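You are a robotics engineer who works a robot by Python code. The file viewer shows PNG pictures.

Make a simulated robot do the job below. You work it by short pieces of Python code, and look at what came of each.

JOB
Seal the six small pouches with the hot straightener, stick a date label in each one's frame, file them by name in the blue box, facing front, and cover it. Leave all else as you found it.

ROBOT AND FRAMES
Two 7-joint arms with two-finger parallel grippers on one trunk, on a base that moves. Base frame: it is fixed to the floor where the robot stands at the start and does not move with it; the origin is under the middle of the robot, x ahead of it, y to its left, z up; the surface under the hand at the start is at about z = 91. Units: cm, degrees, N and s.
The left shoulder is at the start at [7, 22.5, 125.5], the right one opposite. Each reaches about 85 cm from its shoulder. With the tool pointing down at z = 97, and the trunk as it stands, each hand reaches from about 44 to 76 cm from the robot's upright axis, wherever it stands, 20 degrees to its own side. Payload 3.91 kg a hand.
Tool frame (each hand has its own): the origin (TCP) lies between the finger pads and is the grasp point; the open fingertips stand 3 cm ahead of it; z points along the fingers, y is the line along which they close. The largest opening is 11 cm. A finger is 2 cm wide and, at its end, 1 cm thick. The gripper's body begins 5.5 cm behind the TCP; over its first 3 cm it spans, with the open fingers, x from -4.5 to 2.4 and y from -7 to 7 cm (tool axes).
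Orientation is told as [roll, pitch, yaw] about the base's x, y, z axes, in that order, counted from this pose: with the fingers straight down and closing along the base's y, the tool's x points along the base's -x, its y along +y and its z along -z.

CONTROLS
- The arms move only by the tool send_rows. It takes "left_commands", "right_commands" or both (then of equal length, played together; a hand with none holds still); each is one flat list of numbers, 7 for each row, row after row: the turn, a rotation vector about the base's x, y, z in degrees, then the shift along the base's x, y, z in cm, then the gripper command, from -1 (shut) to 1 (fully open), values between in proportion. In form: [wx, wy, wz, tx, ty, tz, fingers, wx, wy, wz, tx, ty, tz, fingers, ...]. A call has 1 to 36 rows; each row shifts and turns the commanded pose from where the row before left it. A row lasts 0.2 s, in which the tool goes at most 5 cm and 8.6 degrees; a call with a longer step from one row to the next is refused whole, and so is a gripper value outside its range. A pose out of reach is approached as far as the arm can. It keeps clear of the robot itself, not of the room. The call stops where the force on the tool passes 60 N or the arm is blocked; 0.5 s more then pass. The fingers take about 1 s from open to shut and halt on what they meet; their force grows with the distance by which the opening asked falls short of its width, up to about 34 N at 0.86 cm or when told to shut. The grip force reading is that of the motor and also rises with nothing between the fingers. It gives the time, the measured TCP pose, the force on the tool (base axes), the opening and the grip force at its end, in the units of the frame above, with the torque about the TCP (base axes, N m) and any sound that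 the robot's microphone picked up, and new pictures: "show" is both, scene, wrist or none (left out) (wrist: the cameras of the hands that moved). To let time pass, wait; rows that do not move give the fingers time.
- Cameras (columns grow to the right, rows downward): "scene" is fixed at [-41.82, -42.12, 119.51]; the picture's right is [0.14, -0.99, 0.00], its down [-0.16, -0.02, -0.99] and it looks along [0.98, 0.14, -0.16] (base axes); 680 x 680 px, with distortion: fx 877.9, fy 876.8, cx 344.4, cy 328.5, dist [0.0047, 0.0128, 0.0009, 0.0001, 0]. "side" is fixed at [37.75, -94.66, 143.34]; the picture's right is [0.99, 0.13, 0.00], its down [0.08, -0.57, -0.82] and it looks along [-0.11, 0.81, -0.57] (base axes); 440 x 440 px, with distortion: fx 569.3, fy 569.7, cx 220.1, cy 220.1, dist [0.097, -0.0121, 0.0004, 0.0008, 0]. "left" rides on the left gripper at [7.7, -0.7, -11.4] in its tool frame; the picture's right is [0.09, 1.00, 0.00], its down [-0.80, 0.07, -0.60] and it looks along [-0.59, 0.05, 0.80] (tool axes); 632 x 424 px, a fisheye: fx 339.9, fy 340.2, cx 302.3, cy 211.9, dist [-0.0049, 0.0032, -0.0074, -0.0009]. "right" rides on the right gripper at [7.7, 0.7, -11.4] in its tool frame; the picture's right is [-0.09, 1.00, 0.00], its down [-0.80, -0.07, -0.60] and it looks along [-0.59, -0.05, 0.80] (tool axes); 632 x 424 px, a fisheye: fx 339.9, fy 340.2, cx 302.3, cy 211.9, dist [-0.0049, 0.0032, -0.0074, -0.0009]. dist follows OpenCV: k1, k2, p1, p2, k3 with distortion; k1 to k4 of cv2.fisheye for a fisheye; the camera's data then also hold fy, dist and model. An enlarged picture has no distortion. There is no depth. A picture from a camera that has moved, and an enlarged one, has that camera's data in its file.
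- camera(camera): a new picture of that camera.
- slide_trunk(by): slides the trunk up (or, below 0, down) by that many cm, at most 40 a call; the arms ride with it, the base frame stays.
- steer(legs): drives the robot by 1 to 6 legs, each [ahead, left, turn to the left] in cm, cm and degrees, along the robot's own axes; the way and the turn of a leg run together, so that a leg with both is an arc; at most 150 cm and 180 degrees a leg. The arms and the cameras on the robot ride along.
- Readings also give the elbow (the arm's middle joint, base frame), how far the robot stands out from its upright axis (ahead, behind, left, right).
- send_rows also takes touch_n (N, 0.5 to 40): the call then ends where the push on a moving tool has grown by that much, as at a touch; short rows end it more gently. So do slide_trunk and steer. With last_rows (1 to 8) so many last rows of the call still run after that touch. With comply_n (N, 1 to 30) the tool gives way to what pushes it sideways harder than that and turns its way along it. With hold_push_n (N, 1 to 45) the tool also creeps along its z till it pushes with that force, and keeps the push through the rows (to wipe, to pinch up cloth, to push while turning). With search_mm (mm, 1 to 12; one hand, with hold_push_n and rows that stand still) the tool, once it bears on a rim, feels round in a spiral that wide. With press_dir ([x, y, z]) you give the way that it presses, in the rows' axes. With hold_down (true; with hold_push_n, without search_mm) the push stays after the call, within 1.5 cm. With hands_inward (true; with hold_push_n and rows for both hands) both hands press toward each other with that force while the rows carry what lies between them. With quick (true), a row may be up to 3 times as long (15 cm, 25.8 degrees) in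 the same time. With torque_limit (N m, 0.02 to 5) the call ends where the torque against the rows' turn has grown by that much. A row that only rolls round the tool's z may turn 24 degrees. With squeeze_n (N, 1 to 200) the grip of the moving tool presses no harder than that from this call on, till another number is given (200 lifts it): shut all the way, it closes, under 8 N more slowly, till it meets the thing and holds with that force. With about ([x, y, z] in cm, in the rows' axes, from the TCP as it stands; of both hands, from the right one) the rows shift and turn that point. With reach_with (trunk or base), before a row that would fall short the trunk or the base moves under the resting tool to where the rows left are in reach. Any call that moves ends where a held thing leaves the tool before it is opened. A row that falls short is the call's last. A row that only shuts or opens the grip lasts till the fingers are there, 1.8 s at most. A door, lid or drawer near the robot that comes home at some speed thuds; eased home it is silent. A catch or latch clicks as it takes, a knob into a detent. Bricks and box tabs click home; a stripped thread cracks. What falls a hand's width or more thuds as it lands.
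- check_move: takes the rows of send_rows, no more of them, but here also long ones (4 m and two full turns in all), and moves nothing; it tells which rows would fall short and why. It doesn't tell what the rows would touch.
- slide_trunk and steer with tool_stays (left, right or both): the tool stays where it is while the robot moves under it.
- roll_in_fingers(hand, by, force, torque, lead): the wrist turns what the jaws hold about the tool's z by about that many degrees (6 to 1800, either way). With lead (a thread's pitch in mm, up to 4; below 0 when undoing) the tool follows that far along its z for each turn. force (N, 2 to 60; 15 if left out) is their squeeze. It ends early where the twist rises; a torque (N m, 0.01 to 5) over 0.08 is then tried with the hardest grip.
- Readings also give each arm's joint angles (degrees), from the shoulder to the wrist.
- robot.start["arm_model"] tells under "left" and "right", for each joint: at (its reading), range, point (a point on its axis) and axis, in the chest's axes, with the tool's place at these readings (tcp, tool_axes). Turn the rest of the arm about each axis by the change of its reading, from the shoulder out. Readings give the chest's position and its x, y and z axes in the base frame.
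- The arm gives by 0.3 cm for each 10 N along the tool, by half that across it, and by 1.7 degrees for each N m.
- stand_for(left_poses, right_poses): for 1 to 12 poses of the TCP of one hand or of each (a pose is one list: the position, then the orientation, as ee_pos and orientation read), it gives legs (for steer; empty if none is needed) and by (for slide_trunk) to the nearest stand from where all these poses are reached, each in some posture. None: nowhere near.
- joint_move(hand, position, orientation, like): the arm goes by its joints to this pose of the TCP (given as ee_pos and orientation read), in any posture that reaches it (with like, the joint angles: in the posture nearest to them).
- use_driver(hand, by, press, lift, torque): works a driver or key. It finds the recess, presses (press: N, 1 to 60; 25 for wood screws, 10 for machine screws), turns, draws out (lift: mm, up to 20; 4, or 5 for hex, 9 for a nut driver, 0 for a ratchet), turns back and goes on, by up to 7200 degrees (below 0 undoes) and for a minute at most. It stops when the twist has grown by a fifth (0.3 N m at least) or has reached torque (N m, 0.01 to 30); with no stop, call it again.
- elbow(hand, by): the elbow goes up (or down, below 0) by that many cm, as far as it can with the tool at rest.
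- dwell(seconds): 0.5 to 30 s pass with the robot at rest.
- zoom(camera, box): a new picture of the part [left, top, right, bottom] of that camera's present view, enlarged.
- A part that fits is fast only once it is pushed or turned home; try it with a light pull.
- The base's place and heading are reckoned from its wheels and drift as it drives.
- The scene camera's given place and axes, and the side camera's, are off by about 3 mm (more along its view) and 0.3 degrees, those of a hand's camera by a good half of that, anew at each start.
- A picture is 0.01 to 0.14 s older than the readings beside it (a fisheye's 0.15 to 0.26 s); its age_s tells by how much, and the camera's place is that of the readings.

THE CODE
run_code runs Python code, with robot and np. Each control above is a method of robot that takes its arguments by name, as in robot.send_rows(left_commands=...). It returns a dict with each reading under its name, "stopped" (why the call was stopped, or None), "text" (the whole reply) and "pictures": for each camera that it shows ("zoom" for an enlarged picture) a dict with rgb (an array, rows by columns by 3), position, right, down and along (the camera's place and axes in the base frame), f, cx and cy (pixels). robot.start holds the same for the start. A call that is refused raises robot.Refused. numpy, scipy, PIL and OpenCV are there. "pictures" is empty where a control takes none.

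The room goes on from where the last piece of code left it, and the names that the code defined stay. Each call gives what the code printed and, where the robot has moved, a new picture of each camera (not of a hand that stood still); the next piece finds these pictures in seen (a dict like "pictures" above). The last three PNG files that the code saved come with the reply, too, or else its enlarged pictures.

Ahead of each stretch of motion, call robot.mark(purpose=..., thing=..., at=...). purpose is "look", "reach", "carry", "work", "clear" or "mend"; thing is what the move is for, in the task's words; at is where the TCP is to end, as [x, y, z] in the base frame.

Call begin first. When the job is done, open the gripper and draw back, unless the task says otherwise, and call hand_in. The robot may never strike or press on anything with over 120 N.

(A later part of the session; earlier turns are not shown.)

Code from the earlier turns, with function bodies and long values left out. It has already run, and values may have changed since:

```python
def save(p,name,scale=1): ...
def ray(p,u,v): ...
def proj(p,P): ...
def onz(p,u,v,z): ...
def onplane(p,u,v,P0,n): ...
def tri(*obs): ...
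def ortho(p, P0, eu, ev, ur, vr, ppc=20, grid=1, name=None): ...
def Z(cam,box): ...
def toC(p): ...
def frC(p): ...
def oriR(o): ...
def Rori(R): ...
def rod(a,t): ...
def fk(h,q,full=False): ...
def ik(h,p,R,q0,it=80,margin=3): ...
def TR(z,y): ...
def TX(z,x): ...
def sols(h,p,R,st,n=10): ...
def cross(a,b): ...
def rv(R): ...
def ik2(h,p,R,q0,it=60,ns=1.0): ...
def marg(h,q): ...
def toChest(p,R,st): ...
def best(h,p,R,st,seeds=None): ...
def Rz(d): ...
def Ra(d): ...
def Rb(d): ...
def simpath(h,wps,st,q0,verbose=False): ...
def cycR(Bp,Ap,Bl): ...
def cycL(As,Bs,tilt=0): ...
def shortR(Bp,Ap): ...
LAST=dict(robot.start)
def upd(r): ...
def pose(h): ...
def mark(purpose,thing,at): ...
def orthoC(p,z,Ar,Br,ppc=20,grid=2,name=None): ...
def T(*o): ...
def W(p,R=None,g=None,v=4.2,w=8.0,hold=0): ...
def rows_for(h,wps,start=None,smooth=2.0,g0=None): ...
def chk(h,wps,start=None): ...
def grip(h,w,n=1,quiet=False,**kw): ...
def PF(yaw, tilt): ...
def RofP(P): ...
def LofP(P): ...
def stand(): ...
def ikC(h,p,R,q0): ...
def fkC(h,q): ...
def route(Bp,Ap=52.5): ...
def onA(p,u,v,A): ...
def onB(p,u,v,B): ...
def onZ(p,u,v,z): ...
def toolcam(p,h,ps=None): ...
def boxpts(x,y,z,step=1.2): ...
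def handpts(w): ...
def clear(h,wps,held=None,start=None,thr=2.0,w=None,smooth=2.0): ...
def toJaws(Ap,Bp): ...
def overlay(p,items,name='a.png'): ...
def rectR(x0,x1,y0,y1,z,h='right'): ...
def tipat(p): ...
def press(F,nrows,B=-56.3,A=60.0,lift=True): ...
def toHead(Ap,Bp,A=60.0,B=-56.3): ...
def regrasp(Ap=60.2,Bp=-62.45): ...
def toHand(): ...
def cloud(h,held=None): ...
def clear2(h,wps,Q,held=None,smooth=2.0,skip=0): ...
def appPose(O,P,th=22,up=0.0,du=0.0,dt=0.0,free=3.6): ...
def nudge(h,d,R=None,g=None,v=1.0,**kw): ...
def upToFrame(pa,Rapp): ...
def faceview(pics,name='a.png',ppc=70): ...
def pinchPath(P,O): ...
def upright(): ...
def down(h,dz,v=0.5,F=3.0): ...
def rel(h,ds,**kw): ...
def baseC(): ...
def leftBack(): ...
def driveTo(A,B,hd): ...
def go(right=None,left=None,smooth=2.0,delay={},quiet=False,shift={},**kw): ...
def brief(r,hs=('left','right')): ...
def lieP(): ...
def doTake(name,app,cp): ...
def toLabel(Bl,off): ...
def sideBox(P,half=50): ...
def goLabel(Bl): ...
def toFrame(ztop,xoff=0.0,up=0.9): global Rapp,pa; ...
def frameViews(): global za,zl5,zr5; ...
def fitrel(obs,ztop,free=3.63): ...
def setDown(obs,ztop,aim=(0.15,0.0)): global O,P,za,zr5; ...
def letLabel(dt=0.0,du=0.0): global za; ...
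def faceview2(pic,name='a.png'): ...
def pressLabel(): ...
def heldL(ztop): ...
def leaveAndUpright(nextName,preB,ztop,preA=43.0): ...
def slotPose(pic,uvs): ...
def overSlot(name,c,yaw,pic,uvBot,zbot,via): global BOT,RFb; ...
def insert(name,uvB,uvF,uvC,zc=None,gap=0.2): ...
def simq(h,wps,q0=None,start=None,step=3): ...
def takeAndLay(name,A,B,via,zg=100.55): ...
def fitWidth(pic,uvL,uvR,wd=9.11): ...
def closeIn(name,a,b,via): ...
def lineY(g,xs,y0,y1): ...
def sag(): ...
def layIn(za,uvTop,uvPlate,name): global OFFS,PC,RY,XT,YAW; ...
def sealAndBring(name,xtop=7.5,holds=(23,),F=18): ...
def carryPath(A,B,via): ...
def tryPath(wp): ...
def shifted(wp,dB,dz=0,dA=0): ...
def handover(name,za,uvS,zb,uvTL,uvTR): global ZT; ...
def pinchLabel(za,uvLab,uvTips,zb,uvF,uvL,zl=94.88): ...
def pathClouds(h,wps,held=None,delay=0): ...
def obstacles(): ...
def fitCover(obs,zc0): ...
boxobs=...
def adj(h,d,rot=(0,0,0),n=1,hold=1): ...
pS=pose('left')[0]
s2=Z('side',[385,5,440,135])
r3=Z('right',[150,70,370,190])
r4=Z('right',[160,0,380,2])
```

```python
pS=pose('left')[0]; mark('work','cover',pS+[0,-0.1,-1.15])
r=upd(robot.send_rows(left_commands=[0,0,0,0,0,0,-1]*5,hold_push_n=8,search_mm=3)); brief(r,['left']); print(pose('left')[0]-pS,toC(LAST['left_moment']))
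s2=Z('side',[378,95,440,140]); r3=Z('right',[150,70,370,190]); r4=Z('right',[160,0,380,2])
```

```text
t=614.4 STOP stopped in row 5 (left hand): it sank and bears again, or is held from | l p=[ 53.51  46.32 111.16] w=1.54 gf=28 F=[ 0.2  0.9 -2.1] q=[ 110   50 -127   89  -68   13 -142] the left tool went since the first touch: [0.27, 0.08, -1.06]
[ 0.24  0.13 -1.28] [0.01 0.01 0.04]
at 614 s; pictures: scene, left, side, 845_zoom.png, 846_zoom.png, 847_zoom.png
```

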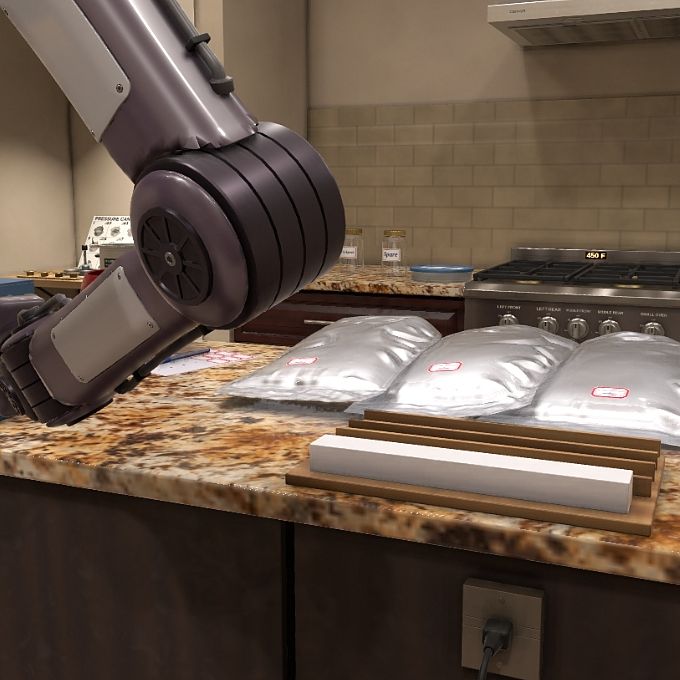

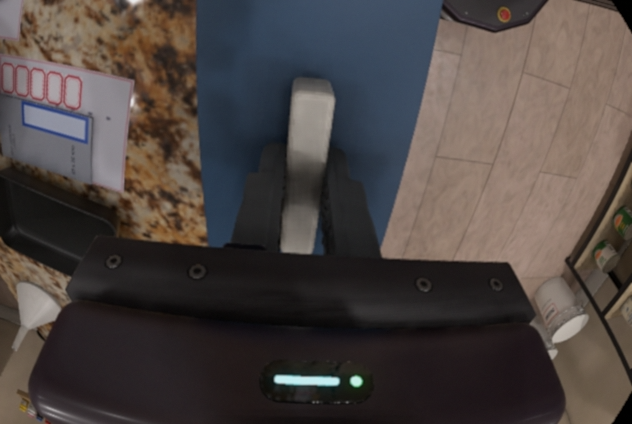

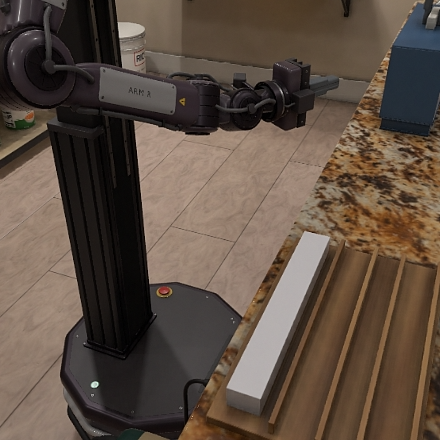

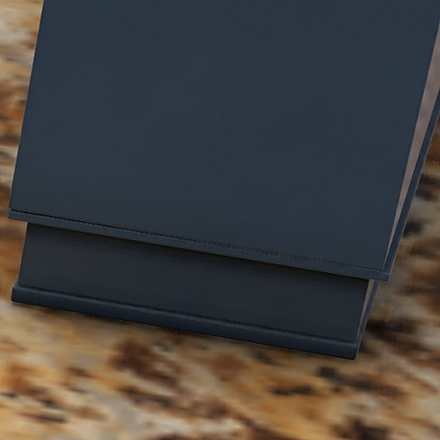

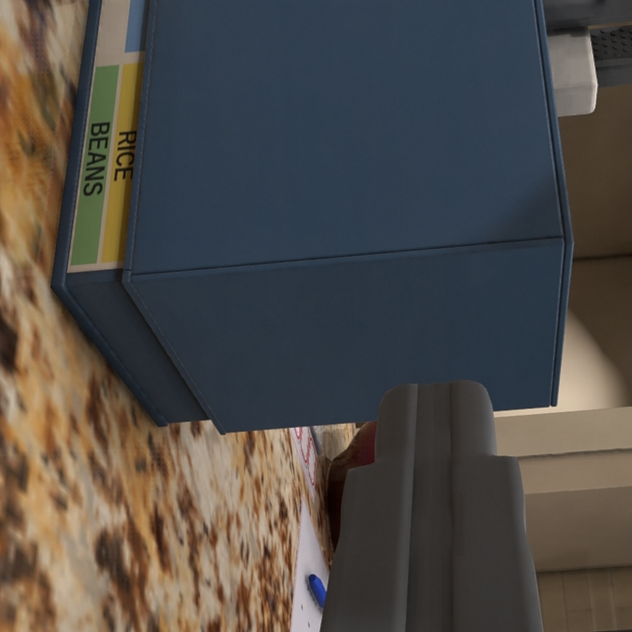

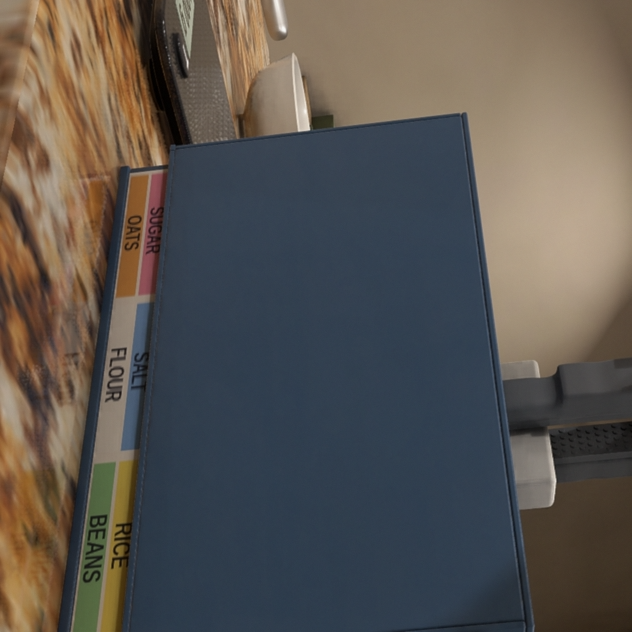

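```python
p0,Rl=pose('left'); pr,Rr_=pose('right')
wl=[W(p0+[0,0,5],Rl,g=5,v=2.5),W([42,44,119],Rl,g=8)]; wr=[W(pr+[-3,-5,2],Rr_,g=8,v=1.5)]
k1=chk('left',wl); k2=chk('right',wr); print(k1,k2)
mark('clear','cover',wl[-1]['p']); grip('left',5,squeeze_n=200)
go(left=wl,right=wr if 'every' in k2 else None); r=upd(robot.dwell(seconds=0.5))
z1=Z('side',[370,0,440,140]); z2=Z('left',[60,0,330,260]); z3=Z('right',[130,0,400,200])
```

```text
every row is in reach every row is in reach
t=615.4 | l p=[ 53.45  46.2  111.14] w=5.05 gf=0 F=[0.4 0.7 0.3] q=[ 110   50 -127   89  -68   13 -142] heard: snap
t=617.3 | r p=[ 36.51  12.7  106.03] w=7.97 gf=0 F=[ 1.3 -0.4 -0.8] q=[  0  51 -66 112  17  19 115] | l p=[ 42.16  44.07 119.1 ] w=7.93 gf=0 F=[ 0.5 -0.2 -0.4] q=[ 124   67 -123  119  -83   10 -131]
at 618 s; pictures: scene, right, left, side, 854_zoom.png, 855_zoom.png, 856_zoom.png
```

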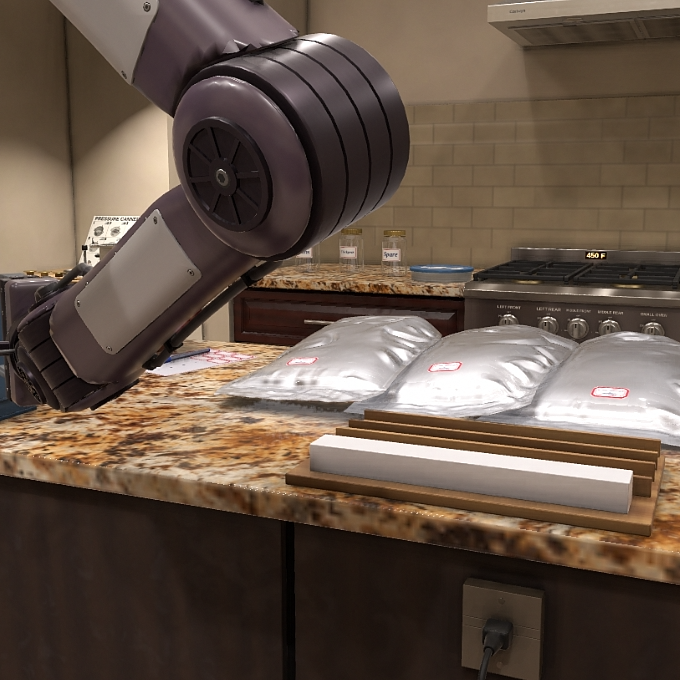

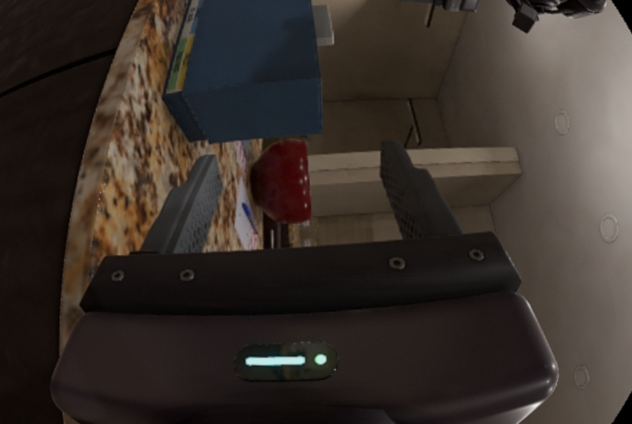

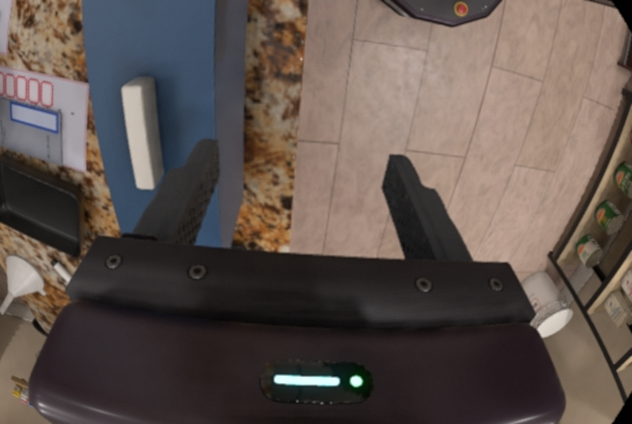

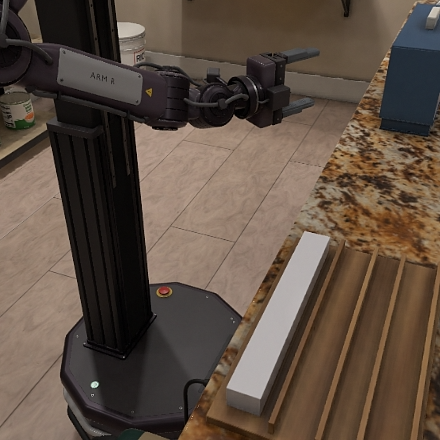

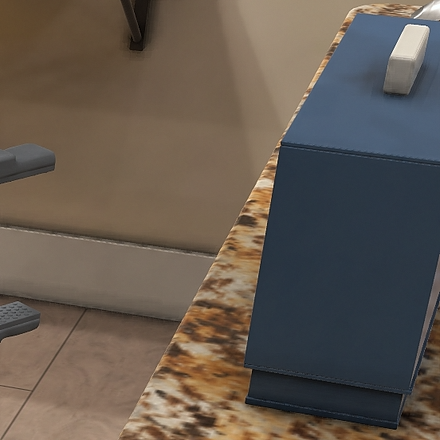

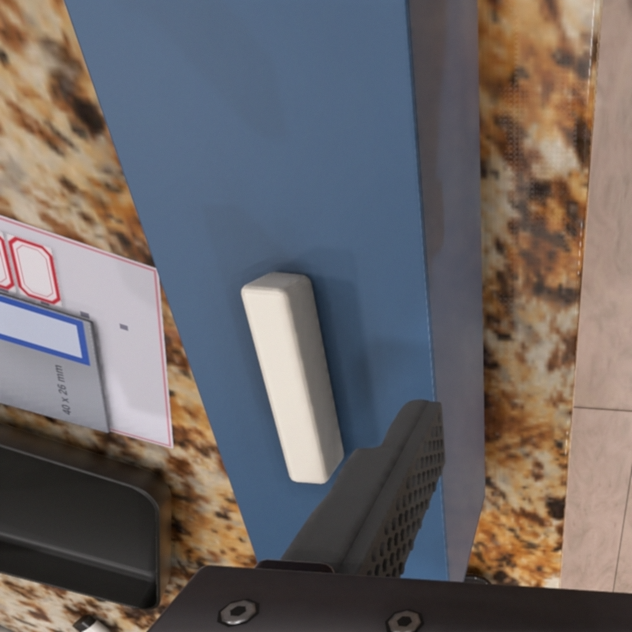

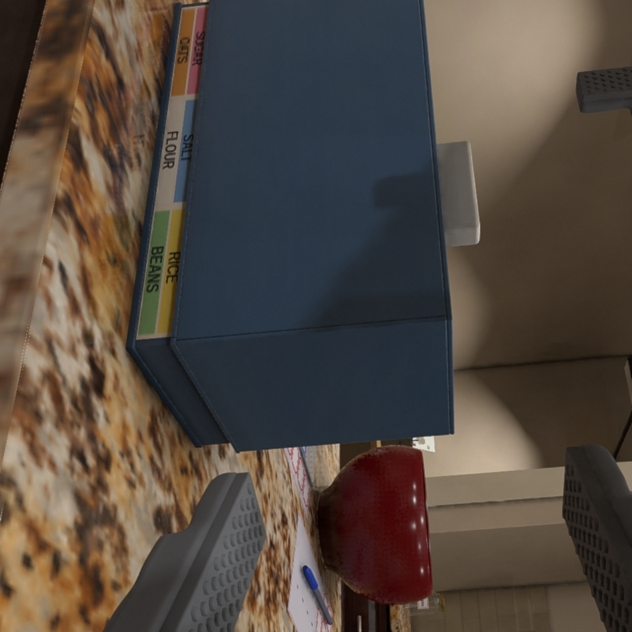

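```python
z1=Z('side',[378,95,440,140]); z2=Z('right',[155,60,225,145]); z3=Z('side',[60,438,240,440])
print(onZ(z3,0,0,94)*0)
```

```text
Traceback (most recent call last):
  File "code217", line 2, in <module>
    z1=Z('side',[378,95,440,140]); z2=Z('right',[155,60,225,145]); z3=Z('side',[60,438,240,440])
                                                                      ~^^^^^^^^^^^^^^^^^^^^^^^^^
  File "code6", line 2, in Z
    def Z(cam,box): return robot.zoom(camera=cam,box=box)['pictures']['zoom']
                           ~~~~~~~~~~^^^^^^^^^^^^^^^^^^^^
Refused: the op, or a key or number that it needs
at 618 s; pictures: 858_zoom.png, 859_zoom.png
```

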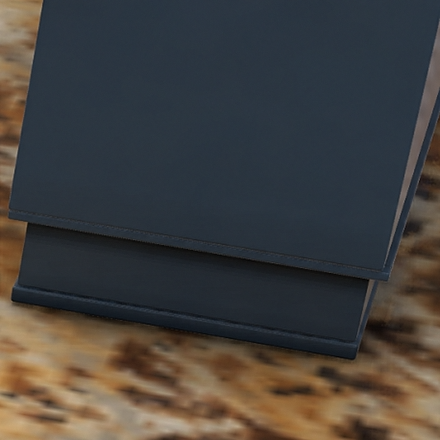

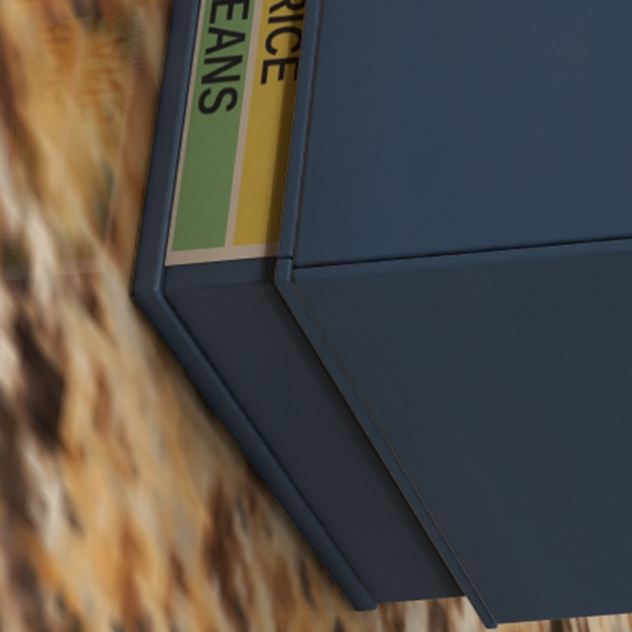

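Request:
hand_in()

```text
Handed in.
```

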